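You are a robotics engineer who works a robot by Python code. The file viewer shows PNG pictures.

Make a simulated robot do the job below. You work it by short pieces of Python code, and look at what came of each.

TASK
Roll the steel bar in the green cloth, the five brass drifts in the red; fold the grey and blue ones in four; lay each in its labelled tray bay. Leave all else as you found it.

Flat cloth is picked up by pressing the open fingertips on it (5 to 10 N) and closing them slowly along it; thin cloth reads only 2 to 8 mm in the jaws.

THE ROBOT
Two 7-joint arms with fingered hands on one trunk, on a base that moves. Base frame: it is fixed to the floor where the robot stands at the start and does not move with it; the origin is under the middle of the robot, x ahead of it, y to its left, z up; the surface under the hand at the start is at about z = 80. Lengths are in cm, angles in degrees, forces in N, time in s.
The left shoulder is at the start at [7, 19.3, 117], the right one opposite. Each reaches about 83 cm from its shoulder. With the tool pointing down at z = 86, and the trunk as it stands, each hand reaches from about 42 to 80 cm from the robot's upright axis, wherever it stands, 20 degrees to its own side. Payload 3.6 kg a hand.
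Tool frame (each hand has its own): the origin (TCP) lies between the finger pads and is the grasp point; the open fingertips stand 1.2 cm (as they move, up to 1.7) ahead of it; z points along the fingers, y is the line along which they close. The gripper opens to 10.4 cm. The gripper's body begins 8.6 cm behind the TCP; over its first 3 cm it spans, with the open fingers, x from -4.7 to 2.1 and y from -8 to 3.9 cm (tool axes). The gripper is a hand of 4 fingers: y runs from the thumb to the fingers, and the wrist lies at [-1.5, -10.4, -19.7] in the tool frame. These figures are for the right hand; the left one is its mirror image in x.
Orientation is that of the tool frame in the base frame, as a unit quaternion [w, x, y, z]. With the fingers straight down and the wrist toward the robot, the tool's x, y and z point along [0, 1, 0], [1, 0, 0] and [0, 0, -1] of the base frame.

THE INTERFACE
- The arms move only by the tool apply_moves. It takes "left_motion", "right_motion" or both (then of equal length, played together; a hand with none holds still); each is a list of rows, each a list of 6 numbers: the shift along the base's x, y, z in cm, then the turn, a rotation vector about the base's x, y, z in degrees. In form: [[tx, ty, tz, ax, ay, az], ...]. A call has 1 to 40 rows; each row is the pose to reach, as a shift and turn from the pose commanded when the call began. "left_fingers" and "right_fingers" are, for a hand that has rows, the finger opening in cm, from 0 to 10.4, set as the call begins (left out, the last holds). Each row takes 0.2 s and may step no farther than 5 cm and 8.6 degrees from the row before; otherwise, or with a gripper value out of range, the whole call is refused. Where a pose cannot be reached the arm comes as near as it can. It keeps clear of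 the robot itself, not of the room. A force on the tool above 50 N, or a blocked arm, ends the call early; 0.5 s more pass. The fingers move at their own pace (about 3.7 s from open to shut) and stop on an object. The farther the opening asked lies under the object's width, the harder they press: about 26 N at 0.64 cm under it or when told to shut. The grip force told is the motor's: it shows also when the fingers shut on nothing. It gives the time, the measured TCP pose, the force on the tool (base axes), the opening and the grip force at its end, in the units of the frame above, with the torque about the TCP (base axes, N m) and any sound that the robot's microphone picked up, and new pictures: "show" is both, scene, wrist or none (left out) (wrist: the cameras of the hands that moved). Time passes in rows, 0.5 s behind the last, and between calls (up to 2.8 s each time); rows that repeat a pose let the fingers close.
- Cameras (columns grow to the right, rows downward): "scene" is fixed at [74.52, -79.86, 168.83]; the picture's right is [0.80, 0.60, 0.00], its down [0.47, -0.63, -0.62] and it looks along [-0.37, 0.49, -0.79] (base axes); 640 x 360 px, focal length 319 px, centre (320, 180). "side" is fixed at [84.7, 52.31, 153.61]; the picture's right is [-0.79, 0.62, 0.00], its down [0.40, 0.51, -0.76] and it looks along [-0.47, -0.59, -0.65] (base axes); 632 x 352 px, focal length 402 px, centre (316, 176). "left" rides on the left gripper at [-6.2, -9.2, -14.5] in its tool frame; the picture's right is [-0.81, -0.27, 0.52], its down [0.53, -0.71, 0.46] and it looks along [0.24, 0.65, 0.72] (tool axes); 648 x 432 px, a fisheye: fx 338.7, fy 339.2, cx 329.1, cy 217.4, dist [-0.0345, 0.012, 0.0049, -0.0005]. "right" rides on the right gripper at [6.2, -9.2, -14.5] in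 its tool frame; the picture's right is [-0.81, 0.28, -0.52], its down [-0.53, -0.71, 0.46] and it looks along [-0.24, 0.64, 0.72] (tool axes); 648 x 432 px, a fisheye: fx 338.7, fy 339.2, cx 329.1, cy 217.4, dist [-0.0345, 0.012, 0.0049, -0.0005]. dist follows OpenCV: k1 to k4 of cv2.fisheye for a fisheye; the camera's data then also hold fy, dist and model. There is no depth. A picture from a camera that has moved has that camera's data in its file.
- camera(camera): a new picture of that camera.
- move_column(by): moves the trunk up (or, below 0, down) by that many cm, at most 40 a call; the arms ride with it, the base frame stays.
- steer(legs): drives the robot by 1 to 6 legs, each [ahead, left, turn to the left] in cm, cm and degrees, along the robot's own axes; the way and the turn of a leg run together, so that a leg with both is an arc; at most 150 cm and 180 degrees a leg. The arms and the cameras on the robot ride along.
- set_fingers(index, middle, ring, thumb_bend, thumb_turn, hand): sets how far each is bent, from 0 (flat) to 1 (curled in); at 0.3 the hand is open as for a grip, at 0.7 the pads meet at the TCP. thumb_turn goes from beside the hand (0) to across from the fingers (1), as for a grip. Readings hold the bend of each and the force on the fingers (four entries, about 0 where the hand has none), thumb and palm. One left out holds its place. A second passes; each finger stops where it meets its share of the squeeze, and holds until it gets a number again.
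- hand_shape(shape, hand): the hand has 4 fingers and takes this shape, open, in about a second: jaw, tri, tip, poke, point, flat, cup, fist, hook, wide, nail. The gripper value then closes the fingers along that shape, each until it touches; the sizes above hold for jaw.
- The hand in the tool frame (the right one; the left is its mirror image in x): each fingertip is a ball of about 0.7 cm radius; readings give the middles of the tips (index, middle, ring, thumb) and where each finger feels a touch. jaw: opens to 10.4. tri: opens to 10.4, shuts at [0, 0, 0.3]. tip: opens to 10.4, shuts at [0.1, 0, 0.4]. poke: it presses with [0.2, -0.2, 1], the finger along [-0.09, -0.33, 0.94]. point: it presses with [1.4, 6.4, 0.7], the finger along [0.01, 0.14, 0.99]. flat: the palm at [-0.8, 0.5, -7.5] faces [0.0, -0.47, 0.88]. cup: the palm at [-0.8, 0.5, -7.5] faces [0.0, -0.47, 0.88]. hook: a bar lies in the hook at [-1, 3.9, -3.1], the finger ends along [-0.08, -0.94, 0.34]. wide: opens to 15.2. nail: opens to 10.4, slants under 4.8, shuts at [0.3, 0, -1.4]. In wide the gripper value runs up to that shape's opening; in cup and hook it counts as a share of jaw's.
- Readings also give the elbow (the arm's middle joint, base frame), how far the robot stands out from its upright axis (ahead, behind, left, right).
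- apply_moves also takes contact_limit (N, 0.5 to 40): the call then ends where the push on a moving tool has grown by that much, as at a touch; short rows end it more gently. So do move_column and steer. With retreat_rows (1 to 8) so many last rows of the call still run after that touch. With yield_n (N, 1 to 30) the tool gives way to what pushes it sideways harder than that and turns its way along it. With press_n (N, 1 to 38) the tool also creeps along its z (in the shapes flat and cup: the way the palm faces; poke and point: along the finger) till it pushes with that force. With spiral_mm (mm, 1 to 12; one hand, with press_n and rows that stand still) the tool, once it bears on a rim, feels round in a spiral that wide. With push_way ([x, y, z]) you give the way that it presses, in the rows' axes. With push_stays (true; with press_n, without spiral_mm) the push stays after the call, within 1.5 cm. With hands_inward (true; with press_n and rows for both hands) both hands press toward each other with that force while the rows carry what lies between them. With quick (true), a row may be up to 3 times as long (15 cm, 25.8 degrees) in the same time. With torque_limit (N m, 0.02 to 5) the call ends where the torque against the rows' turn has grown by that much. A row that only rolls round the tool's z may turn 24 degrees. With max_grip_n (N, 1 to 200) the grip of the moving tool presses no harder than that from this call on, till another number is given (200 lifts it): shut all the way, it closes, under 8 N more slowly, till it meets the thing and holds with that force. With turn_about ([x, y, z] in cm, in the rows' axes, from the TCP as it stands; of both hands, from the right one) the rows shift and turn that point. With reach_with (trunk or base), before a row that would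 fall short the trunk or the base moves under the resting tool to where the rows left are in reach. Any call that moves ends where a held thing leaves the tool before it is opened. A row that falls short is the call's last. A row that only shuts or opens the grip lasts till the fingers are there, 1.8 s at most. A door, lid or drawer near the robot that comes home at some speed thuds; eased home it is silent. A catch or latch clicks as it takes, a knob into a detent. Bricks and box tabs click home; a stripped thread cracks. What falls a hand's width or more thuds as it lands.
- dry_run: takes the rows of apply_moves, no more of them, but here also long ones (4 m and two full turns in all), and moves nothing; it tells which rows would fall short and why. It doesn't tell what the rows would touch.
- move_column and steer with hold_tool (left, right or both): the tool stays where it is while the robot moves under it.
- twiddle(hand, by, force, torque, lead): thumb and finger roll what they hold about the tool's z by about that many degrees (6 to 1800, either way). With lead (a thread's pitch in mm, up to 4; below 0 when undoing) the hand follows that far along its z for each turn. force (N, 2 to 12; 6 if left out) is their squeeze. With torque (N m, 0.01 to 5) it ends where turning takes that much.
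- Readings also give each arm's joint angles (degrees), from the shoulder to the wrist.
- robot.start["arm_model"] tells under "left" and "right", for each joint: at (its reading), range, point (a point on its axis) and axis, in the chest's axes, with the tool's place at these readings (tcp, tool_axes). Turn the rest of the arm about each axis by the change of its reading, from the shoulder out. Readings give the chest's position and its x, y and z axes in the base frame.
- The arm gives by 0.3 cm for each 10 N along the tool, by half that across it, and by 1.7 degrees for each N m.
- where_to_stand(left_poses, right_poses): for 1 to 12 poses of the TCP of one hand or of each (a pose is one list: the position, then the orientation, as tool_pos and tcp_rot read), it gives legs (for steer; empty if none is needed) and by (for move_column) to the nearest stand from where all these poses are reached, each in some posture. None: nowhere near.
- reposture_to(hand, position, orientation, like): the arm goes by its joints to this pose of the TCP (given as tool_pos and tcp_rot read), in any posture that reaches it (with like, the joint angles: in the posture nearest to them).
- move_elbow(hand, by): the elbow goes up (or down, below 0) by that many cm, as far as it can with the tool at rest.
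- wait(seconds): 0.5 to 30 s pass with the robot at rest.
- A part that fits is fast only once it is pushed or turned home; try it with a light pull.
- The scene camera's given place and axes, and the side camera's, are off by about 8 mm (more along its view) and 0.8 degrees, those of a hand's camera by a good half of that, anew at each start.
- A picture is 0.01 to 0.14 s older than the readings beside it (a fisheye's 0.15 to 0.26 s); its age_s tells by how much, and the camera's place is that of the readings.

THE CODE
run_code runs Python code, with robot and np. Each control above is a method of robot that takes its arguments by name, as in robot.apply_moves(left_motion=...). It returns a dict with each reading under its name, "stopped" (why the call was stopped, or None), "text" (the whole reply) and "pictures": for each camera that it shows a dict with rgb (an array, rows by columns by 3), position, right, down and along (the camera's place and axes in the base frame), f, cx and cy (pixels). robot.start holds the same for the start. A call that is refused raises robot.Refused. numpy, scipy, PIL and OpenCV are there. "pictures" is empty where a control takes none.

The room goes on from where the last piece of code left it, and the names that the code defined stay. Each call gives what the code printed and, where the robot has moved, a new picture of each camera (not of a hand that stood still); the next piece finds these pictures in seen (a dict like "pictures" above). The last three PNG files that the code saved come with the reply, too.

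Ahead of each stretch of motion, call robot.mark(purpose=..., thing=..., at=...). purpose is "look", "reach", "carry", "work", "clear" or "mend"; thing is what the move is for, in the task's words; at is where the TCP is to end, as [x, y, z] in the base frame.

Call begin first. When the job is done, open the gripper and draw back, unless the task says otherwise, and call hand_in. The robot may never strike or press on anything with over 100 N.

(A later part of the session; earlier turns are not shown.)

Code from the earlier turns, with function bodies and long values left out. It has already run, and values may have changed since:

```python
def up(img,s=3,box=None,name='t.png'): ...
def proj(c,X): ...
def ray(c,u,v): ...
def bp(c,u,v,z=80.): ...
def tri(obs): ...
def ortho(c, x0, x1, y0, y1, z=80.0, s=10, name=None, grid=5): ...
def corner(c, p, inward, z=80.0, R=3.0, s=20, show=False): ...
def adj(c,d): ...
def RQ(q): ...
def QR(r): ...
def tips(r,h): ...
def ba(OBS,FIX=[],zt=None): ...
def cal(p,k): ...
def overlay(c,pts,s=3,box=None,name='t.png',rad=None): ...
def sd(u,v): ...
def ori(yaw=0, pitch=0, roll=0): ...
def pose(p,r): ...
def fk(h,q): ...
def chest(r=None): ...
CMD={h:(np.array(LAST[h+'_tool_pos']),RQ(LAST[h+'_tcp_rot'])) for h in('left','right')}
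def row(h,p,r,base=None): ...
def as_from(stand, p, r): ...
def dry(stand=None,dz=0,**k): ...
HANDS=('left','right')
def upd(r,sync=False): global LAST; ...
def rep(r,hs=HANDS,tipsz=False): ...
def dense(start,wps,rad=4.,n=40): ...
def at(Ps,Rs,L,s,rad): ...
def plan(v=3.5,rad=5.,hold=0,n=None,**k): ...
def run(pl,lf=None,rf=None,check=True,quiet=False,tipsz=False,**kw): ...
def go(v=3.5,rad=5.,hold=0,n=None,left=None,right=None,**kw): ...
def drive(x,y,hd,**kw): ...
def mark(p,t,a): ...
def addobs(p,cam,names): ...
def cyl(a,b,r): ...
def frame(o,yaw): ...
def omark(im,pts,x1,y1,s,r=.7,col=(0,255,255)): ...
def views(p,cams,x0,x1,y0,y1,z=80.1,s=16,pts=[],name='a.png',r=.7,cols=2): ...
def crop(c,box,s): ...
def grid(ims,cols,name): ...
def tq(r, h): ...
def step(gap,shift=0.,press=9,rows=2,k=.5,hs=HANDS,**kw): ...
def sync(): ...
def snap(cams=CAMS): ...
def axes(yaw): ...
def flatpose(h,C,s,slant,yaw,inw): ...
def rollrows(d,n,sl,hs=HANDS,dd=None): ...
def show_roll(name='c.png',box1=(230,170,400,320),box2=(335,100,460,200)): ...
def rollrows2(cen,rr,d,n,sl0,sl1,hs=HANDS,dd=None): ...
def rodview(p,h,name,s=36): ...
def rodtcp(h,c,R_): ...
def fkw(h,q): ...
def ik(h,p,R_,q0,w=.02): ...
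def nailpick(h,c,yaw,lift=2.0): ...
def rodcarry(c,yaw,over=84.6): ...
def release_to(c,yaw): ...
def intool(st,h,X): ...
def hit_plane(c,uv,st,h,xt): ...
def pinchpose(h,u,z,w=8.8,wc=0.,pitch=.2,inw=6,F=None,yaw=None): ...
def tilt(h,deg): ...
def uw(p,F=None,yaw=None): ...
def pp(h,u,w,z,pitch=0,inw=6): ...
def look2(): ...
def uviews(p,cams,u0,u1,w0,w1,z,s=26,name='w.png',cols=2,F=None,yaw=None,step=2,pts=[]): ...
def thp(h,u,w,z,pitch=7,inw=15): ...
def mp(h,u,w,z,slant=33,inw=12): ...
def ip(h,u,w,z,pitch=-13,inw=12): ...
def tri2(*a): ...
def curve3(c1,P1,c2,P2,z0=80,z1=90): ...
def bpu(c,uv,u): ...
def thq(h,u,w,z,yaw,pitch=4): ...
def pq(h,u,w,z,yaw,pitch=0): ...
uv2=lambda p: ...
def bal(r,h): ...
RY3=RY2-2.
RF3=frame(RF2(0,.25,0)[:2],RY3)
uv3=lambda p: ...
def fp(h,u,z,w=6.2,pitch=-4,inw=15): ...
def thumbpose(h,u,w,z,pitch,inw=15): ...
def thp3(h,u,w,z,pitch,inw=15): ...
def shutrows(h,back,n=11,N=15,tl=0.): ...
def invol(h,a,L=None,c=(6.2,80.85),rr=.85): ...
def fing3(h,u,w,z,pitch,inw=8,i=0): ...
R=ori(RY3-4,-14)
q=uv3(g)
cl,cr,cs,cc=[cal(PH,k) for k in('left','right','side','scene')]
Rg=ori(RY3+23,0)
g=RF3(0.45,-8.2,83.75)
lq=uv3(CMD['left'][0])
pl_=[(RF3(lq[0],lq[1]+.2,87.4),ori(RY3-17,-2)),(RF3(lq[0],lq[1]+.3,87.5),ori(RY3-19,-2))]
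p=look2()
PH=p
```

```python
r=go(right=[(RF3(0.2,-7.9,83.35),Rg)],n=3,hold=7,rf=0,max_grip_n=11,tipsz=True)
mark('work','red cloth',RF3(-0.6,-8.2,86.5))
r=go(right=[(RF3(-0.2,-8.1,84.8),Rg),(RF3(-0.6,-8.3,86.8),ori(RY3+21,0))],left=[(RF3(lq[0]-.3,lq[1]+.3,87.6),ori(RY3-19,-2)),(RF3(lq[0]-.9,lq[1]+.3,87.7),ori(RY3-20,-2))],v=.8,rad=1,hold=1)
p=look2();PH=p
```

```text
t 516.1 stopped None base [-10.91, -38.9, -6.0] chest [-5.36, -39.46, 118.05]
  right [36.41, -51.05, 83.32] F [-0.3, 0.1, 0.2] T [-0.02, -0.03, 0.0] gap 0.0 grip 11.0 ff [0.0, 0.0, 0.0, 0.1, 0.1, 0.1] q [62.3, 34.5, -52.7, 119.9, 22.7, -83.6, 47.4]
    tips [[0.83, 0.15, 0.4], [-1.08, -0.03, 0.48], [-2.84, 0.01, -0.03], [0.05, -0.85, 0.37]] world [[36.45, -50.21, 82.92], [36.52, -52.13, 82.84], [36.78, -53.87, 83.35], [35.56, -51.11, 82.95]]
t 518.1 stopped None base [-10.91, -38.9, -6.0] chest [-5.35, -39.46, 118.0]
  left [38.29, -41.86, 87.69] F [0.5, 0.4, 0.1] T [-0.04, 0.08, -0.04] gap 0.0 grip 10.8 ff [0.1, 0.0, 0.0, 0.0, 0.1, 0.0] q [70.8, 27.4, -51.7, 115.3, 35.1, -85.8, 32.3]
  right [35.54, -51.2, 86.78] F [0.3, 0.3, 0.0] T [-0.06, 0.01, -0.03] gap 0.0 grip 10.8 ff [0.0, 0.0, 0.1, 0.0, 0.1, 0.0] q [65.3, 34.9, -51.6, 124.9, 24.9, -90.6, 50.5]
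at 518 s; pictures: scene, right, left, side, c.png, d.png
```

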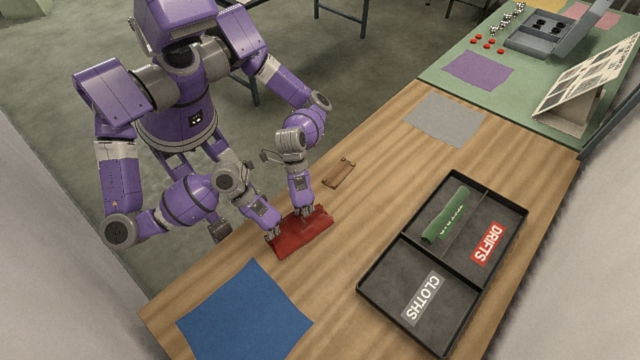

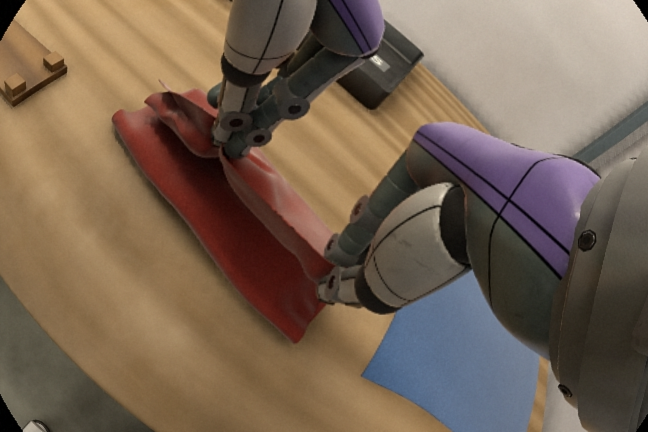

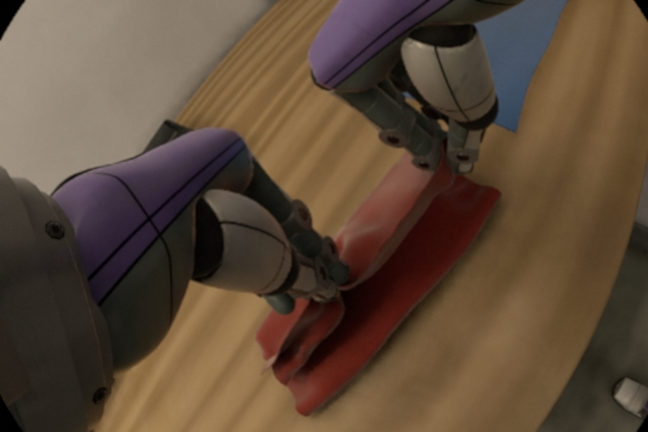

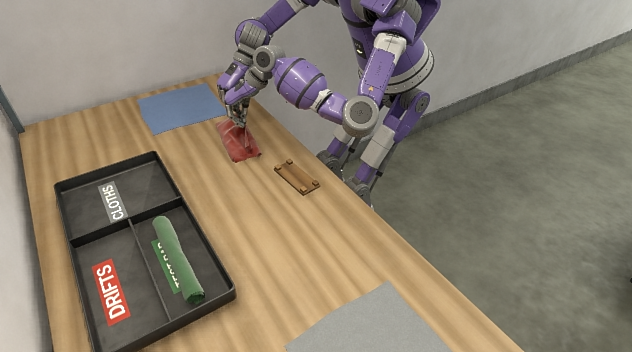

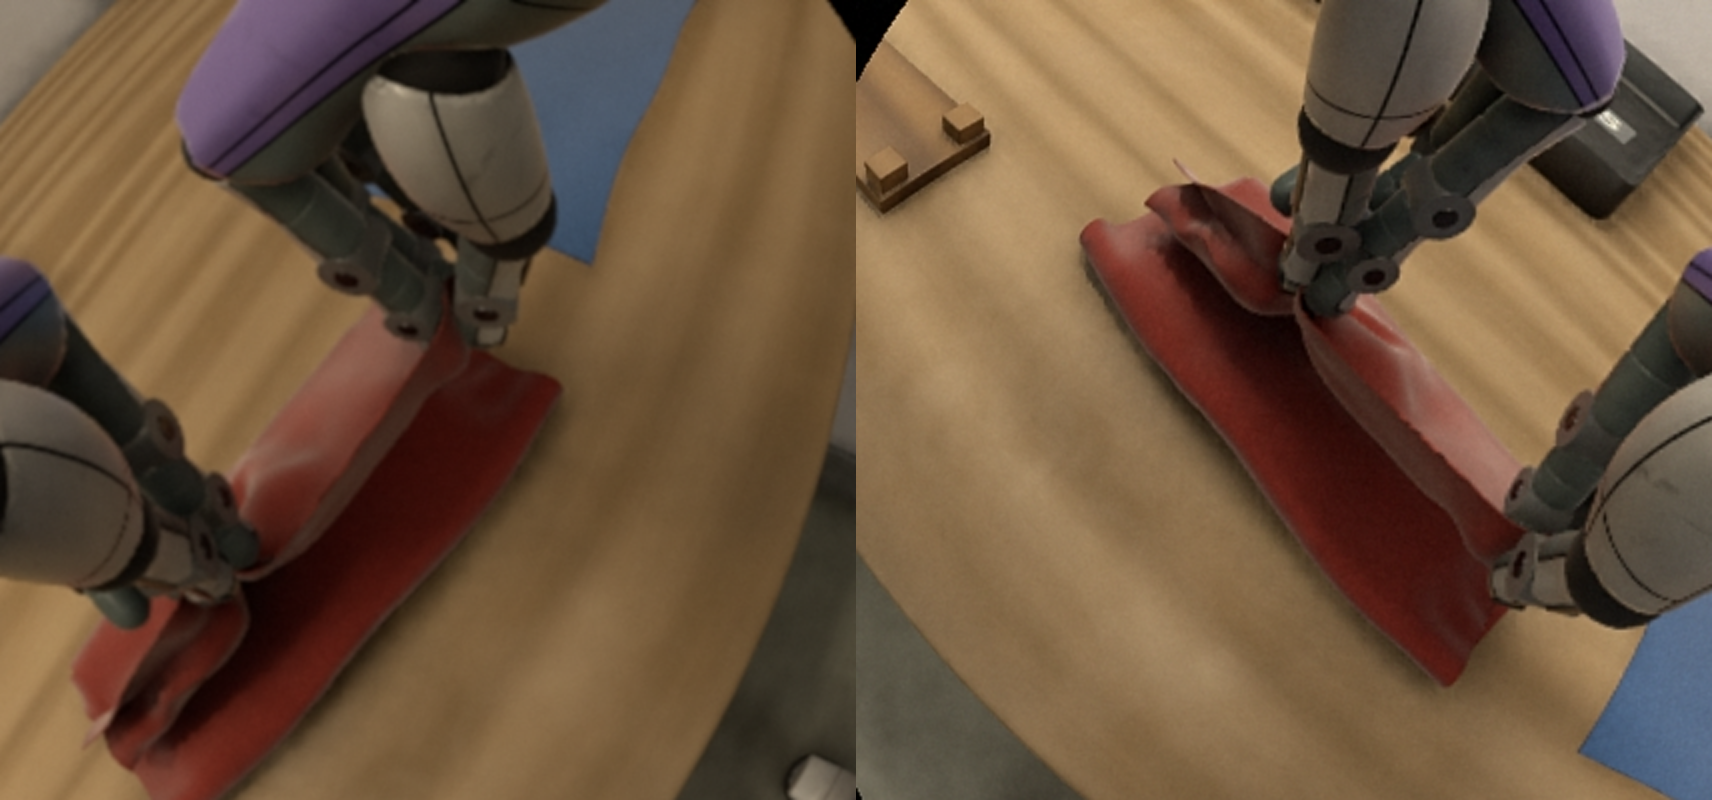

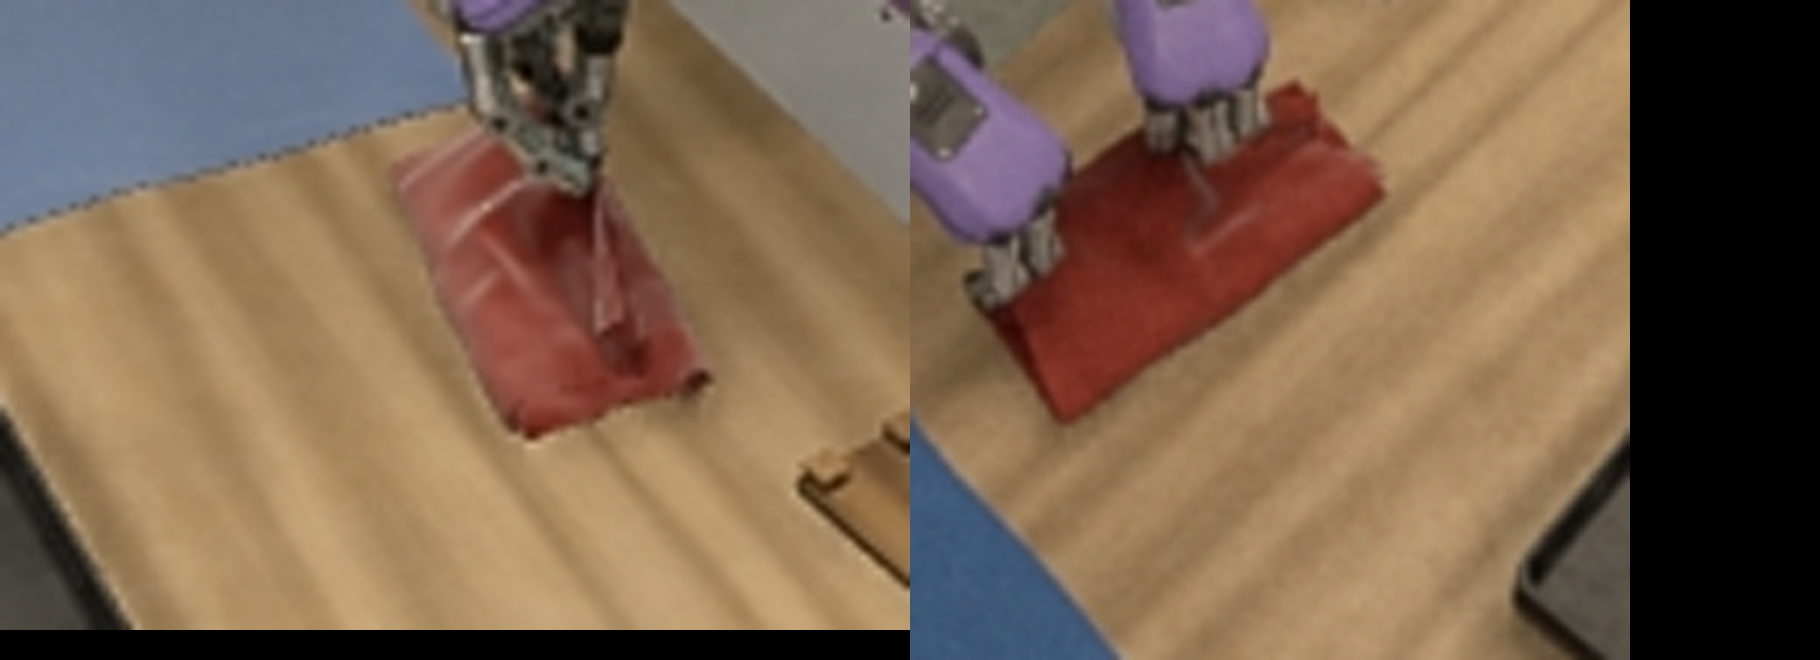

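```python
mark('reach','red cloth',RF3(0.9,7.6,83.8))
c=uv3(CMD['left'][0])
r=go(left=[(RF3(c[0]+.1,c[1]+.1,c[2]-.3),CMD['left'][1])],n=4,lf=2.8,quiet=True)
r=go(left=[(RF3(0.5,4.5,86.2),ori(RY3-13,-3)),(RF3(0.9,7.6,85.2),ori(RY3-7,-4))],right=[(RF3(-0.6,-8.3,86.8),ori(RY3+15,0)),(RF3(-0.6,-8.3,86.8),ori(RY3+7,0))],v=1.2,rad=1,hold=1)
p=look2();PH=p
uviews(PH,['left','right','scene','side'],-5,9,-13,13,83.,s=34,F=RF3,yaw=RY3,name='w.png',step=1)
```

```text
t 522.0 stopped None base [-10.91, -38.9, -6.0] chest [-5.35, -39.46, 118.0]
  left [41.24, -36.26, 85.15] F [0.7, -0.1, 0.2] T [0.02, 0.09, -0.02] gap 2.81 grip 0.1 ff [0.0, 0.1, 0.0, 0.1, 0.1, 0.1] q [67.4, 31.7, -48.1, 111.8, 32.1, -84.9, 37.1]
  right [35.55, -51.25, 86.76] F [0.1, 0.2, -0.1] T [-0.04, 0.01, 0.0] gap 0.0 grip 11.0 ff [0.1, 0.0, 0.0, 0.1, 0.0, 0.1] q [64.5, 29.9, -51.9, 124.4, 17.0, -100.6, 61.0]
at 522 s; pictures: scene, right, left, side, c.png, d.png, w.png
```

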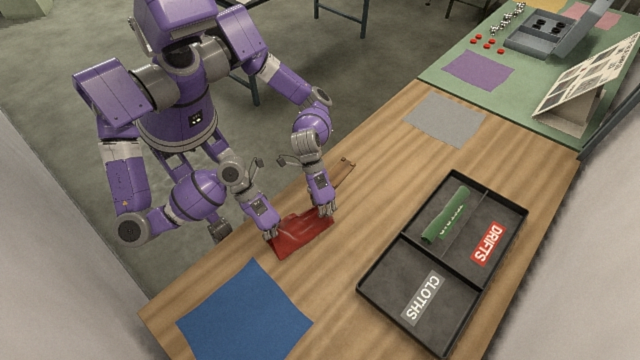

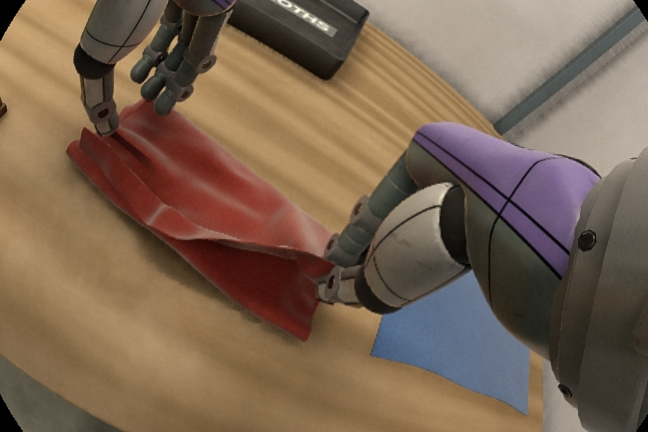

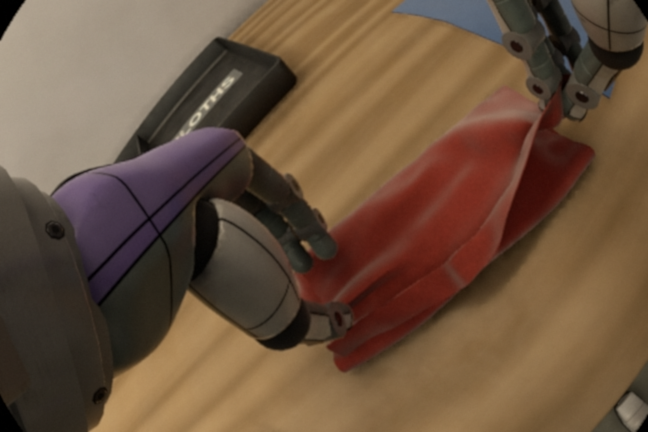

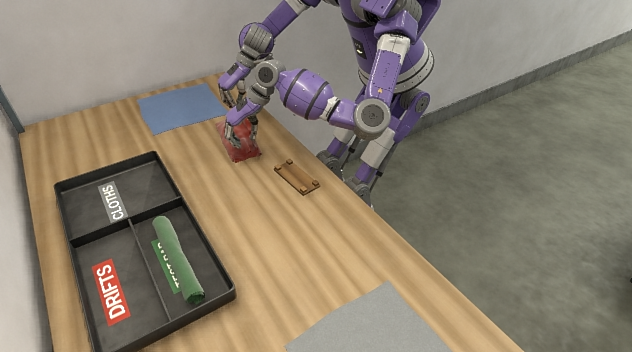

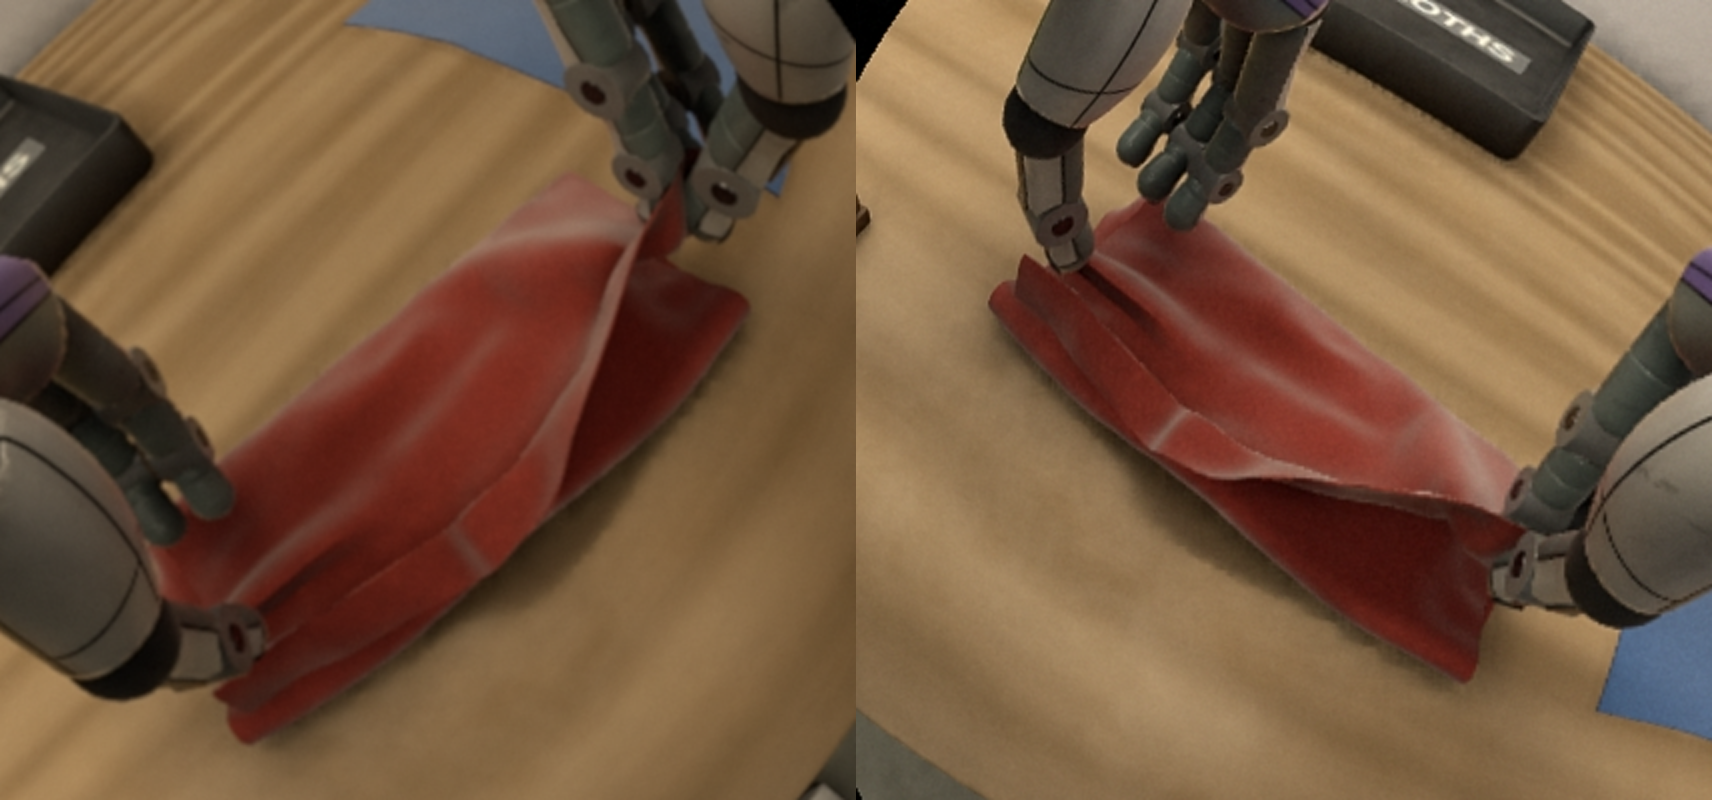

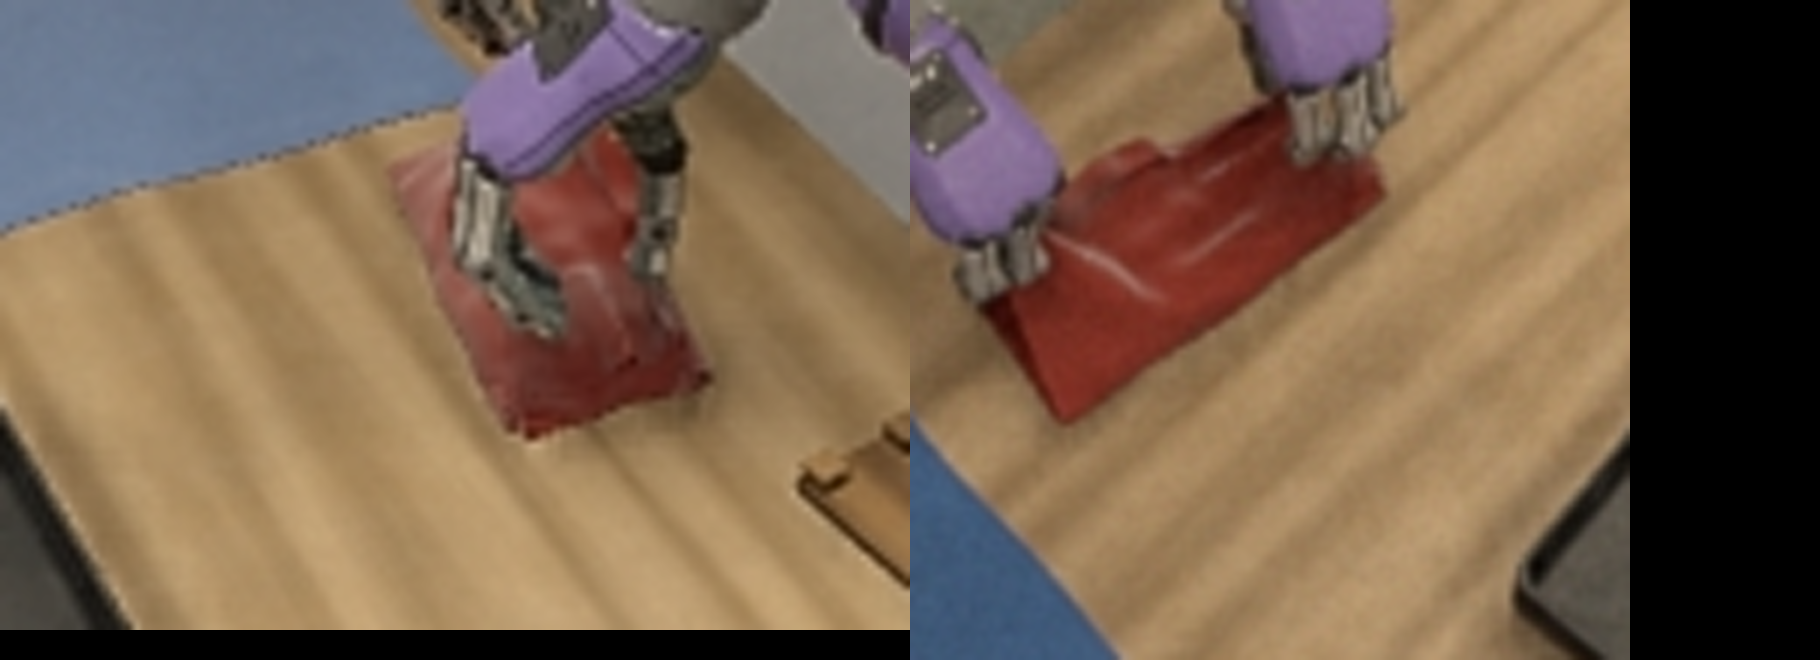

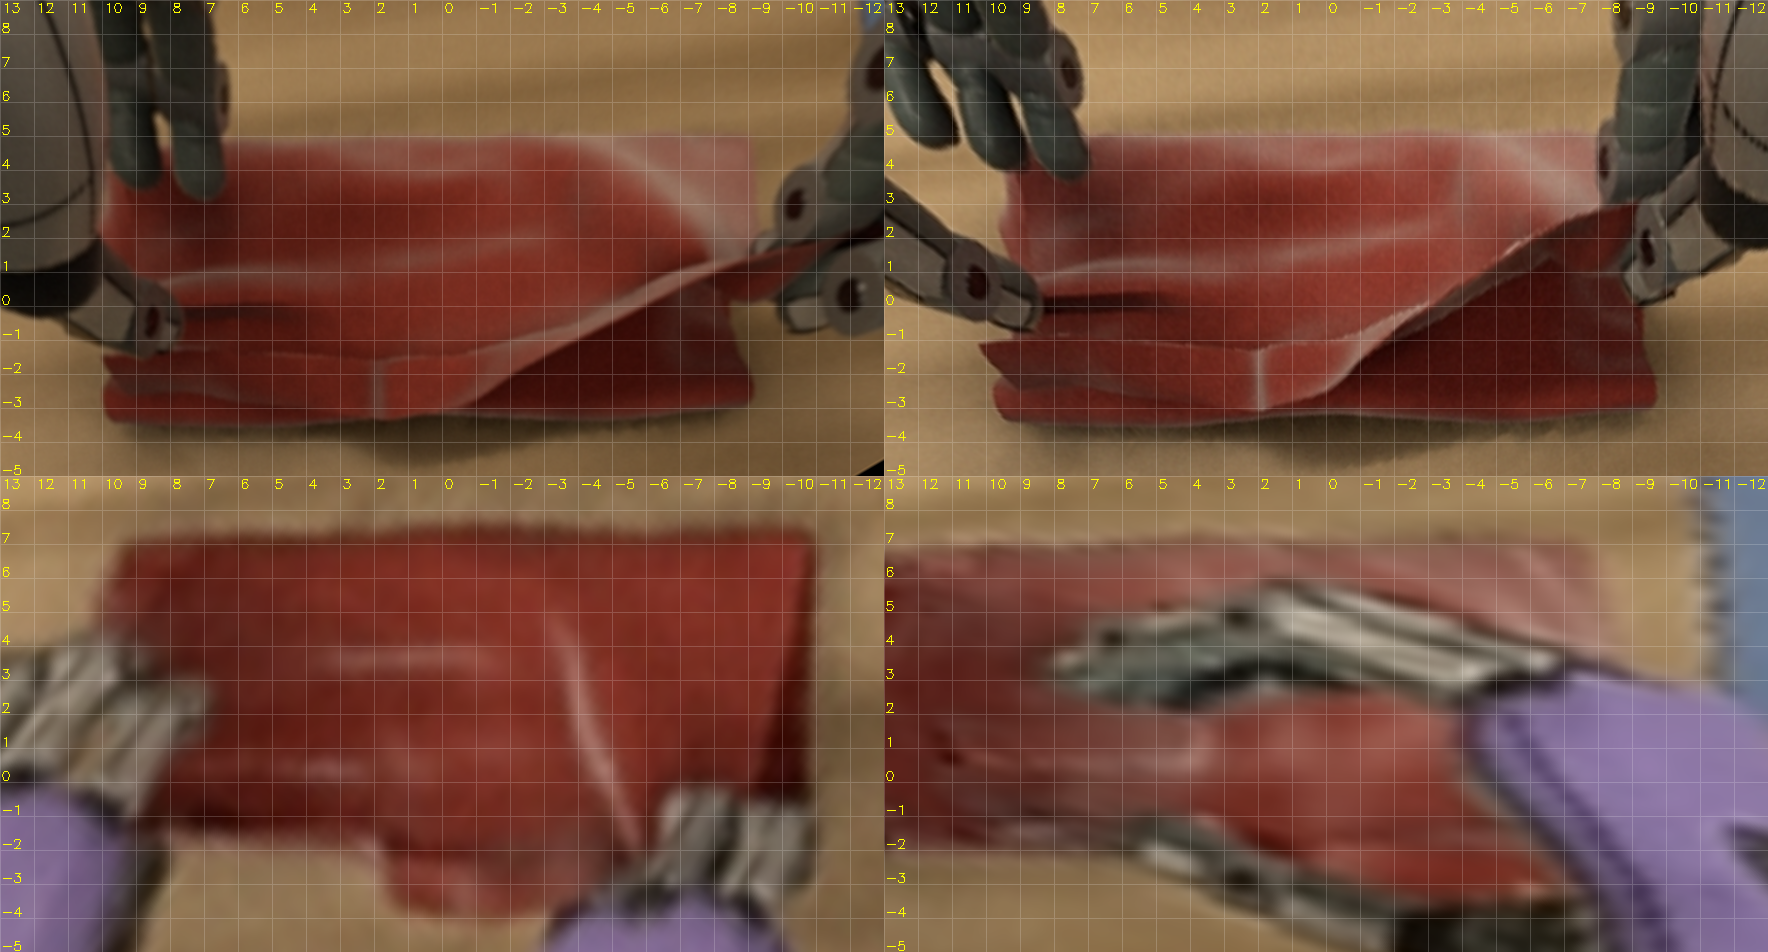

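```python
Rl=ori(RY3-6,3)
mark('reach','red cloth',RF3(-1.7,7.5,83.1))
r=go(left=[(RF3(-1.5,7.5,85.1),Rl),(RF3(-1.9,7.5,83.15),Rl)],v=.9,rad=.8,hold=1)
print([uv3(t).round(2).tolist() for t in tips(r,'left')])
p=snap()
grid([crop(p['left'],(240,180,500,400),4),crop(p['right'],(40,60,260,260),4)],2,'c.png')
```

```text
t 524.2 stopped None base [-10.91, -38.9, -6.0] chest [-5.35, -39.46, 117.99]
  left [38.53, -35.63, 83.12] F [0.7, 0.1, 0.1] T [0.0, 0.08, -0.02] gap 2.81 grip 0.1 ff [0.0, 0.1, 0.0, 0.1, 0.0, 0.0] q [59.0, 36.7, -49.8, 120.6, 21.9, -78.4, 43.4]
[[0.09, 6.66, 82.84], [0.34, 8.37, 82.8], [0.42, 10.14, 83.03], [-4.12, 7.75, 82.7]]
at 524 s; pictures: scene, left, side
```

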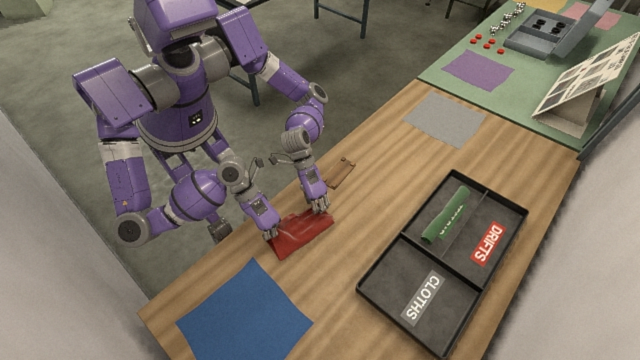

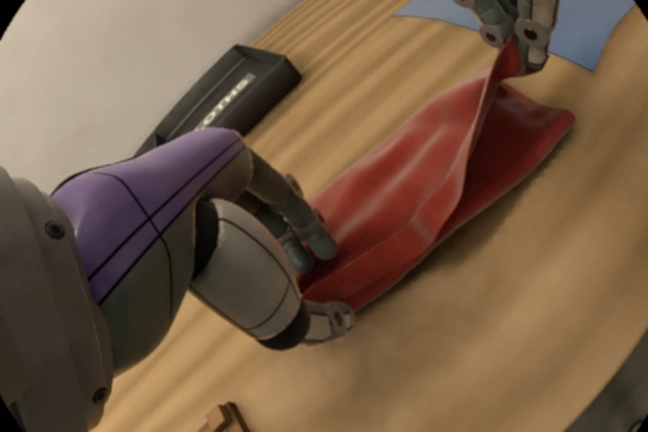

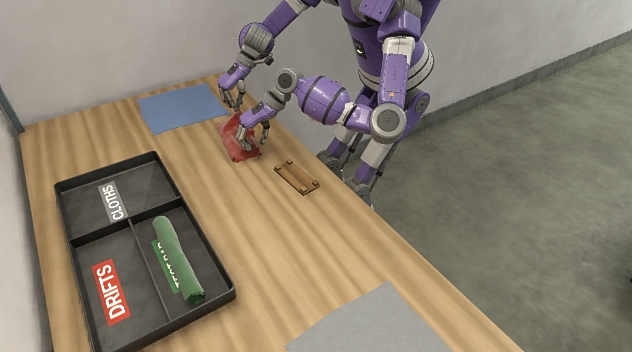

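View c.png

```text
The path c.png is not an absolute path, it should start with `/`. Maybe you meant /c.png?
```

```python
p=snap()
grid([crop(p['left'],(240,180,500,400),4),crop(p['right'],(40,60,260,260),4)],2,'c2.png')
grid([crop(p['side'],(210,112,270,167),16)],1,'d.png')
```

```text
at 524 s; pictures: d.png
```

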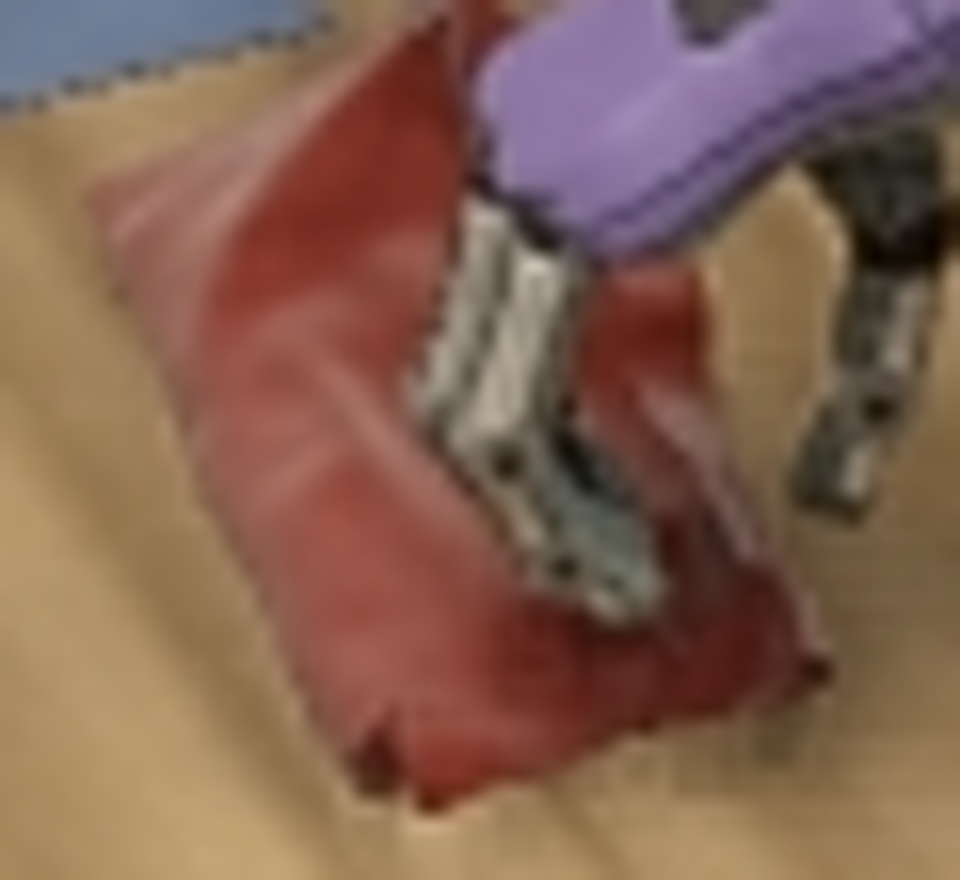

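```python
mark('work','red cloth',RF3(-2.4,7.5,82.85))
r=go(left=[(RF3(-1.95,7.5,82.9),ori(RY3-6,1)),(RF3(-2.4,7.5,82.85),ori(RY3-6,0))],n=5,hold=5,lf=0,max_grip_n=11,tipsz=True)
r=go(left=[(RF3(-2.5,7.7,84.2),ori(RY3-6,-4))],right=[(RF3(-2.2,-8.3,84.9),ori(RY3+6,-4))],v=.6,hold=2)
p=look2();PH=p
uviews(PH,['left','right','scene','side'],-6,8,-13,13,82.5,s=34,F=RF3,yaw=RY3,name='w.png',step=1)
```

```text
t 526.5 stopped None base [-10.91, -38.9, -6.0] chest [-5.34, -39.47, 117.99]
  left [38.02, -35.52, 82.83] F [0.9, -0.3, 0.1] T [0.0, 0.06, -0.02] gap 0.0 grip 11.6 ff [0.1, 0.0, 0.0, 0.0, 0.1, 0.0] q [59.9, 36.1, -49.7, 119.8, 24.5, -80.9, 42.8]
    tips [[-0.58, 0.32, 0.39], [1.06, -0.04, 0.48], [2.78, -0.13, 0.02], [0.08, -0.27, 0.41]] world [[38.1, -36.18, 82.44], [38.37, -34.52, 82.35], [38.92, -32.89, 82.81], [37.8, -35.35, 82.42]]
t 528.5 stopped None base [-10.91, -38.9, -6.0] chest [-5.34, -39.47, 117.99]
  left [38.05, -35.33, 84.2] F [1.3, -0.2, -0.1] T [-0.02, 0.09, -0.03] gap 0.0 grip 11.2 ff [0.0, 0.1, 0.0, 0.0, 0.0, 0.0] q [63.4, 34.8, -48.9, 118.7, 29.7, -86.4, 41.5]
  right [34.02, -50.82, 84.9] F [0.8, 0.0, -0.3] T [-0.06, -0.01, -0.01] gap 0.0 grip 10.9 ff [0.0, 0.0, 0.0, 0.0, 0.0, 0.1] q [62.6, 29.2, -52.2, 123.7, 17.9, -101.8, 61.9]
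at 530 s; pictures: scene, right, left, side, c.png, d.png, w.png
```

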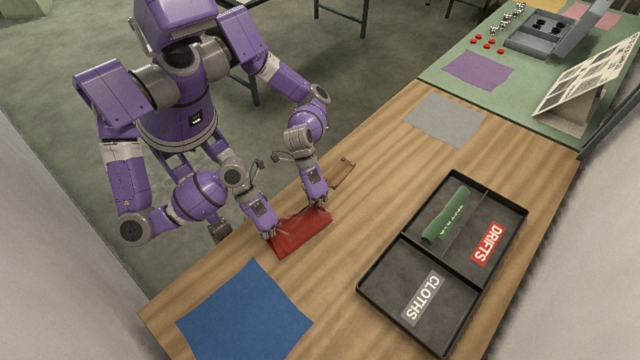

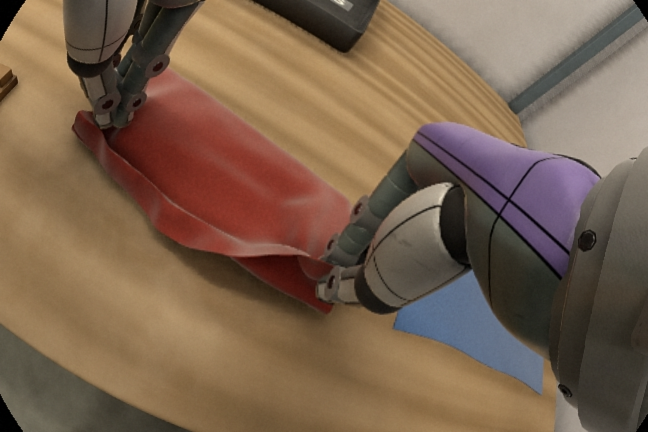

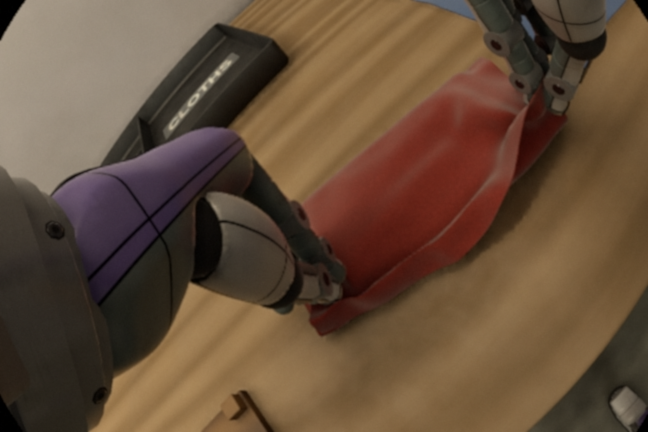

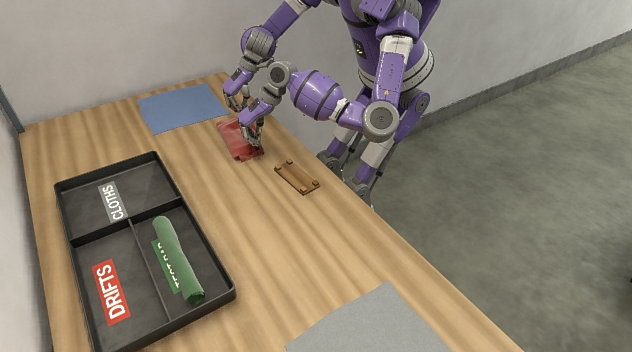

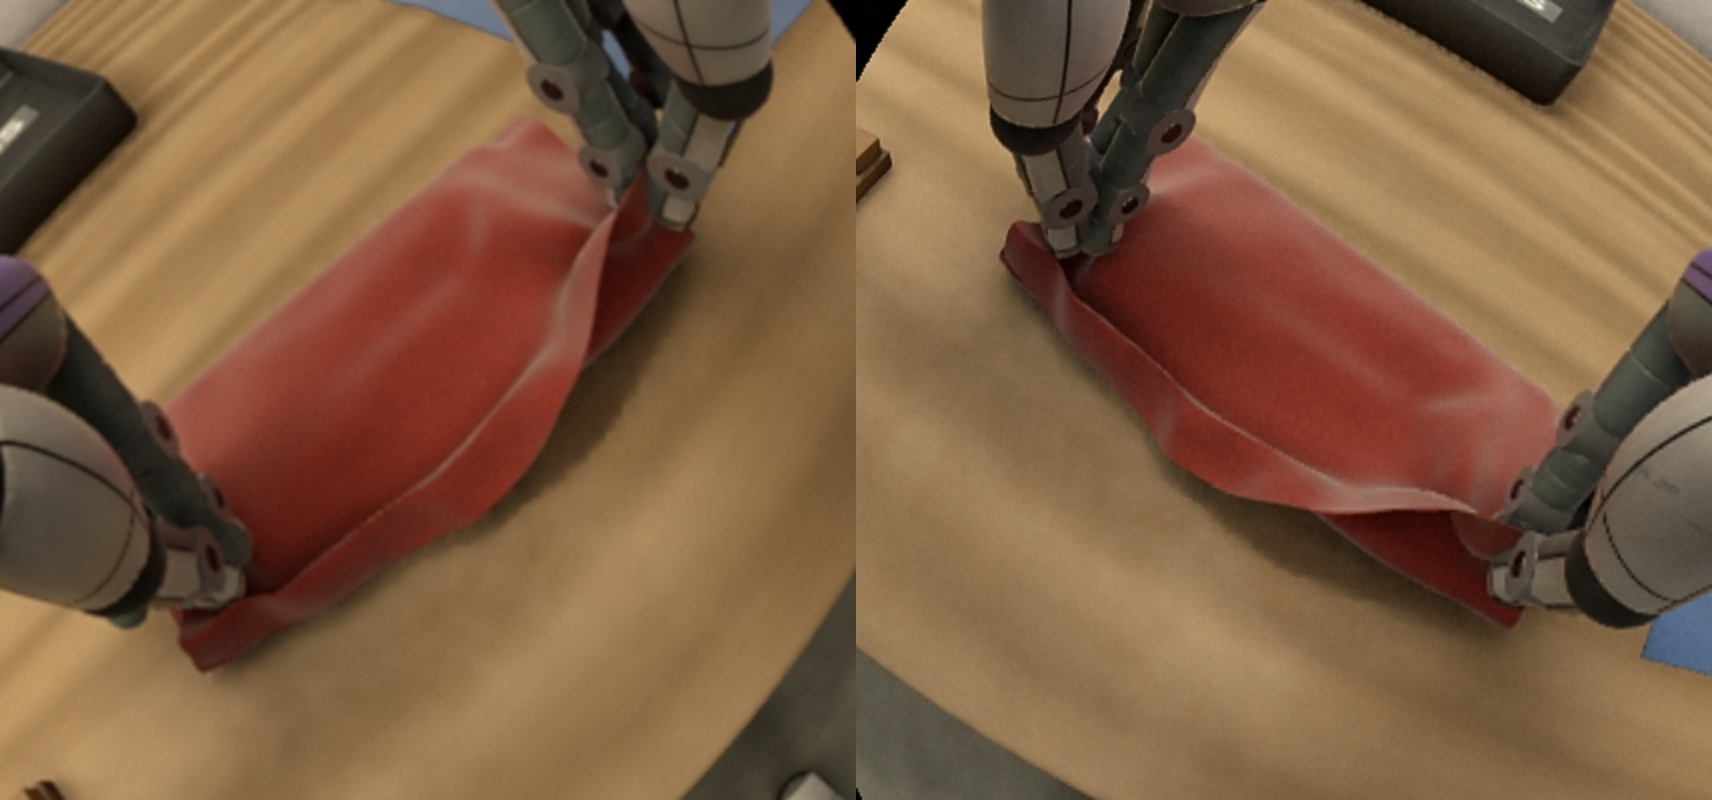

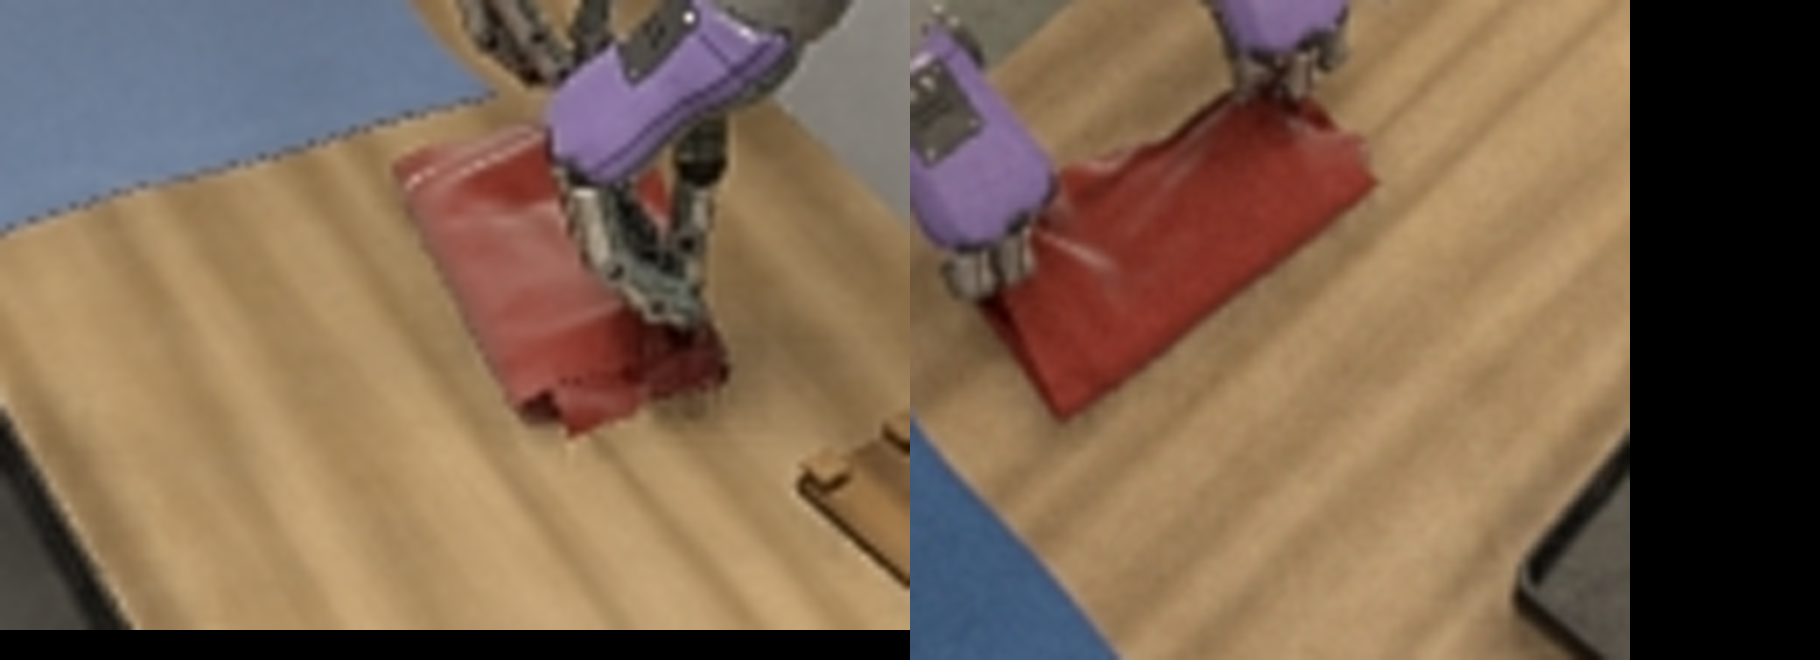

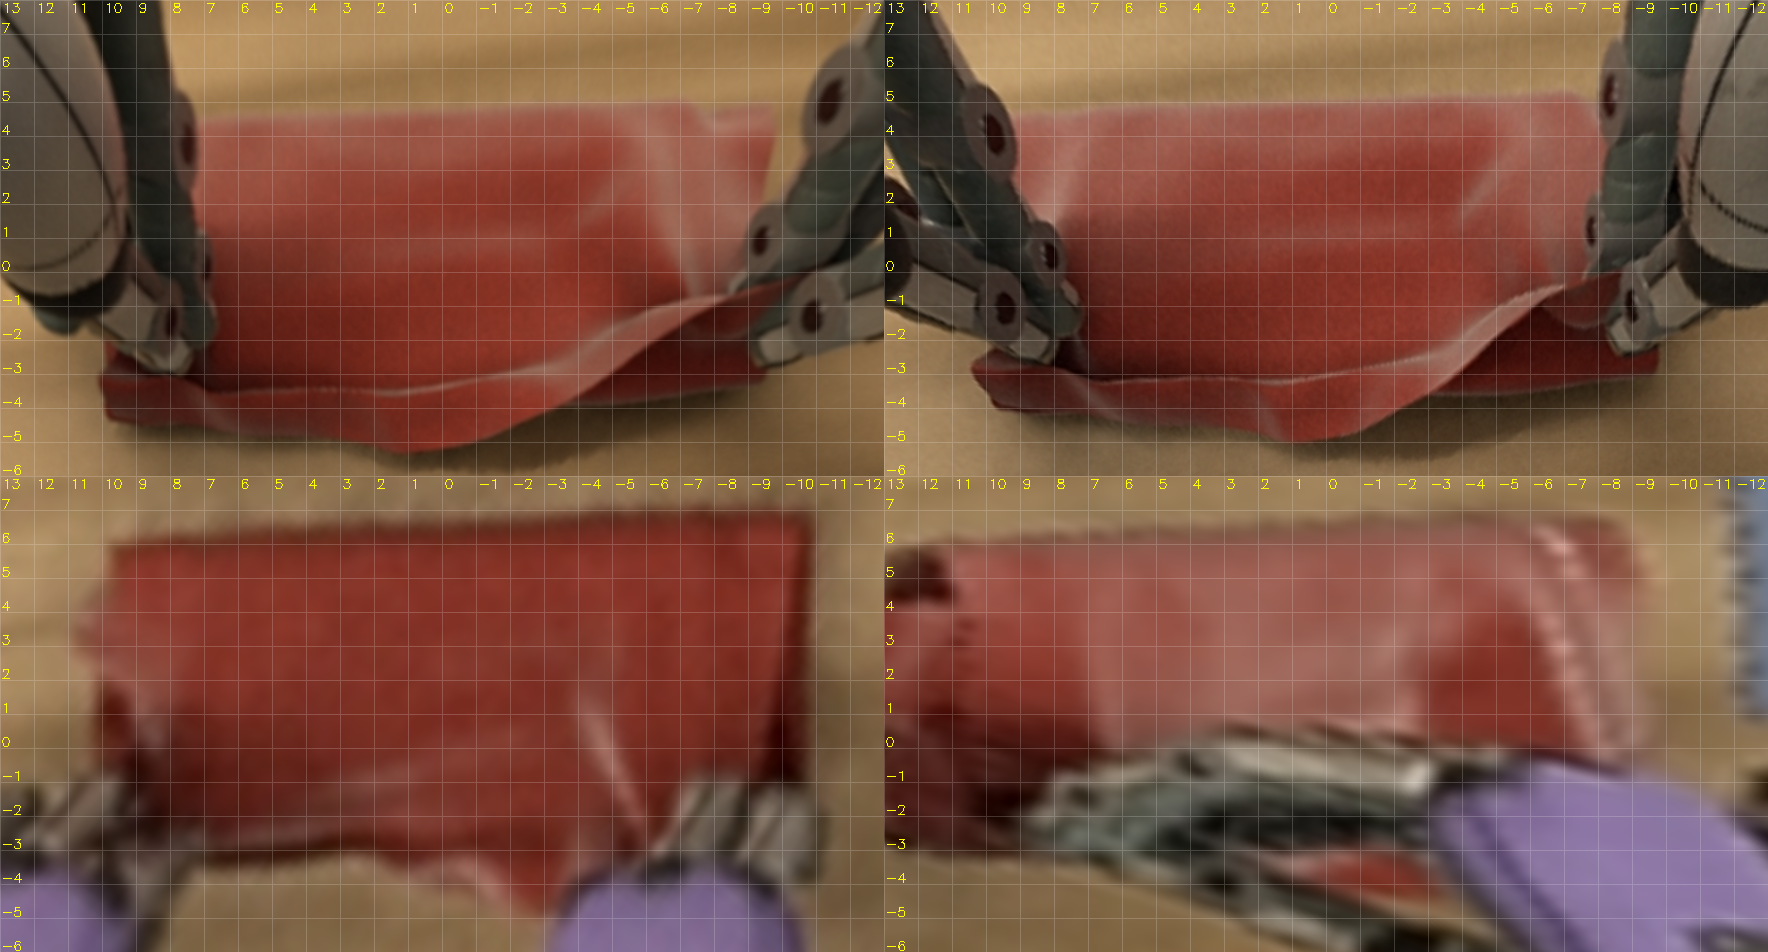

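```python
mark('work','red cloth',RF3(-6,-7.5,82))
r=go(left=[(RF3(-2.3,7.6,83.5),ori(RY3-7,-8))],right=[(RF3(-2.55,-8.2,83.0),ori(RY3+8,-8))],n=6,quiet=True)
r=go(left=[(RF3(-2.1,7.3,83.6),ori(RY3-9,-14))],right=[(RF3(-2.7,-8.1,83.3),ori(RY3+9,-14))],n=5,lf=2.6,rf=2.6,quiet=True)
pl_=[fing3('left',u,w,z,-18,i) for u,w,z,i in [(-1.2,4.6,82.62,12),(-2.8,3.4,82.5,15),(-3.9,3.2,81.7,15),(-4.3,3.2,81.0,15),(-6.3,3.2,80.95,15)]]
pr=[fing3('right',u,w,z,-18,i) for u,w,z,i in [(-1.4,-7.2,82.62,12),(-2.6,-6.7,82.5,15),(-3.7,-6.5,81.7,15),(-4.1,-6.5,81.0,15),(-6.1,-6.5,80.95,15)]]
r=go(left=pl_,right=pr,v=.55,rad=.5,hold=1)
for h in HANDS: print([uv3(t).round(2).tolist() for t in tips(r,h)])
p=look2();PH=p
uviews(PH,['left','right','scene','side'],-8,8,-13,13,81.3,s=32,F=RF3,yaw=RY3,name='w.png',step=1)
```

```text
t 539.6 stopped None base [-10.91, -38.9, -6.0] chest [-5.35, -39.46, 117.98]
  left [31.9, -37.13, 82.0] F [1.1, 2.2, 0.2] T [-0.4, 0.16, -0.15] gap 2.48 grip 0.2 ff [0.0, 0.1, 0.0, 0.0, 0.1, 0.0] q [64.6, 30.6, -52.5, 117.3, 39.1, -95.1, 36.6]
  right [28.92, -48.67, 81.99] F [-0.4, -2.0, 0.1] T [0.35, -0.08, 0.11] gap 2.56 grip 0.1 ff [0.1, 0.1, 0.0, 0.1, 0.1, 0.0] q [60.9, 28.0, -52.2, 121.9, 30.3, -103.7, 56.4]
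[[-6.4, 3.2, 80.96], [-5.93, 4.91, 80.97], [-5.27, 6.46, 81.29], [-9.89, 4.88, 82.35]]
[[-6.17, -6.5, 80.95], [-5.7, -8.2, 80.97], [-5.14, -9.68, 81.36], [-9.85, -8.16, 82.47]]
at 540 s; pictures: scene, right, left, side, c.png, d.png, w.png
```

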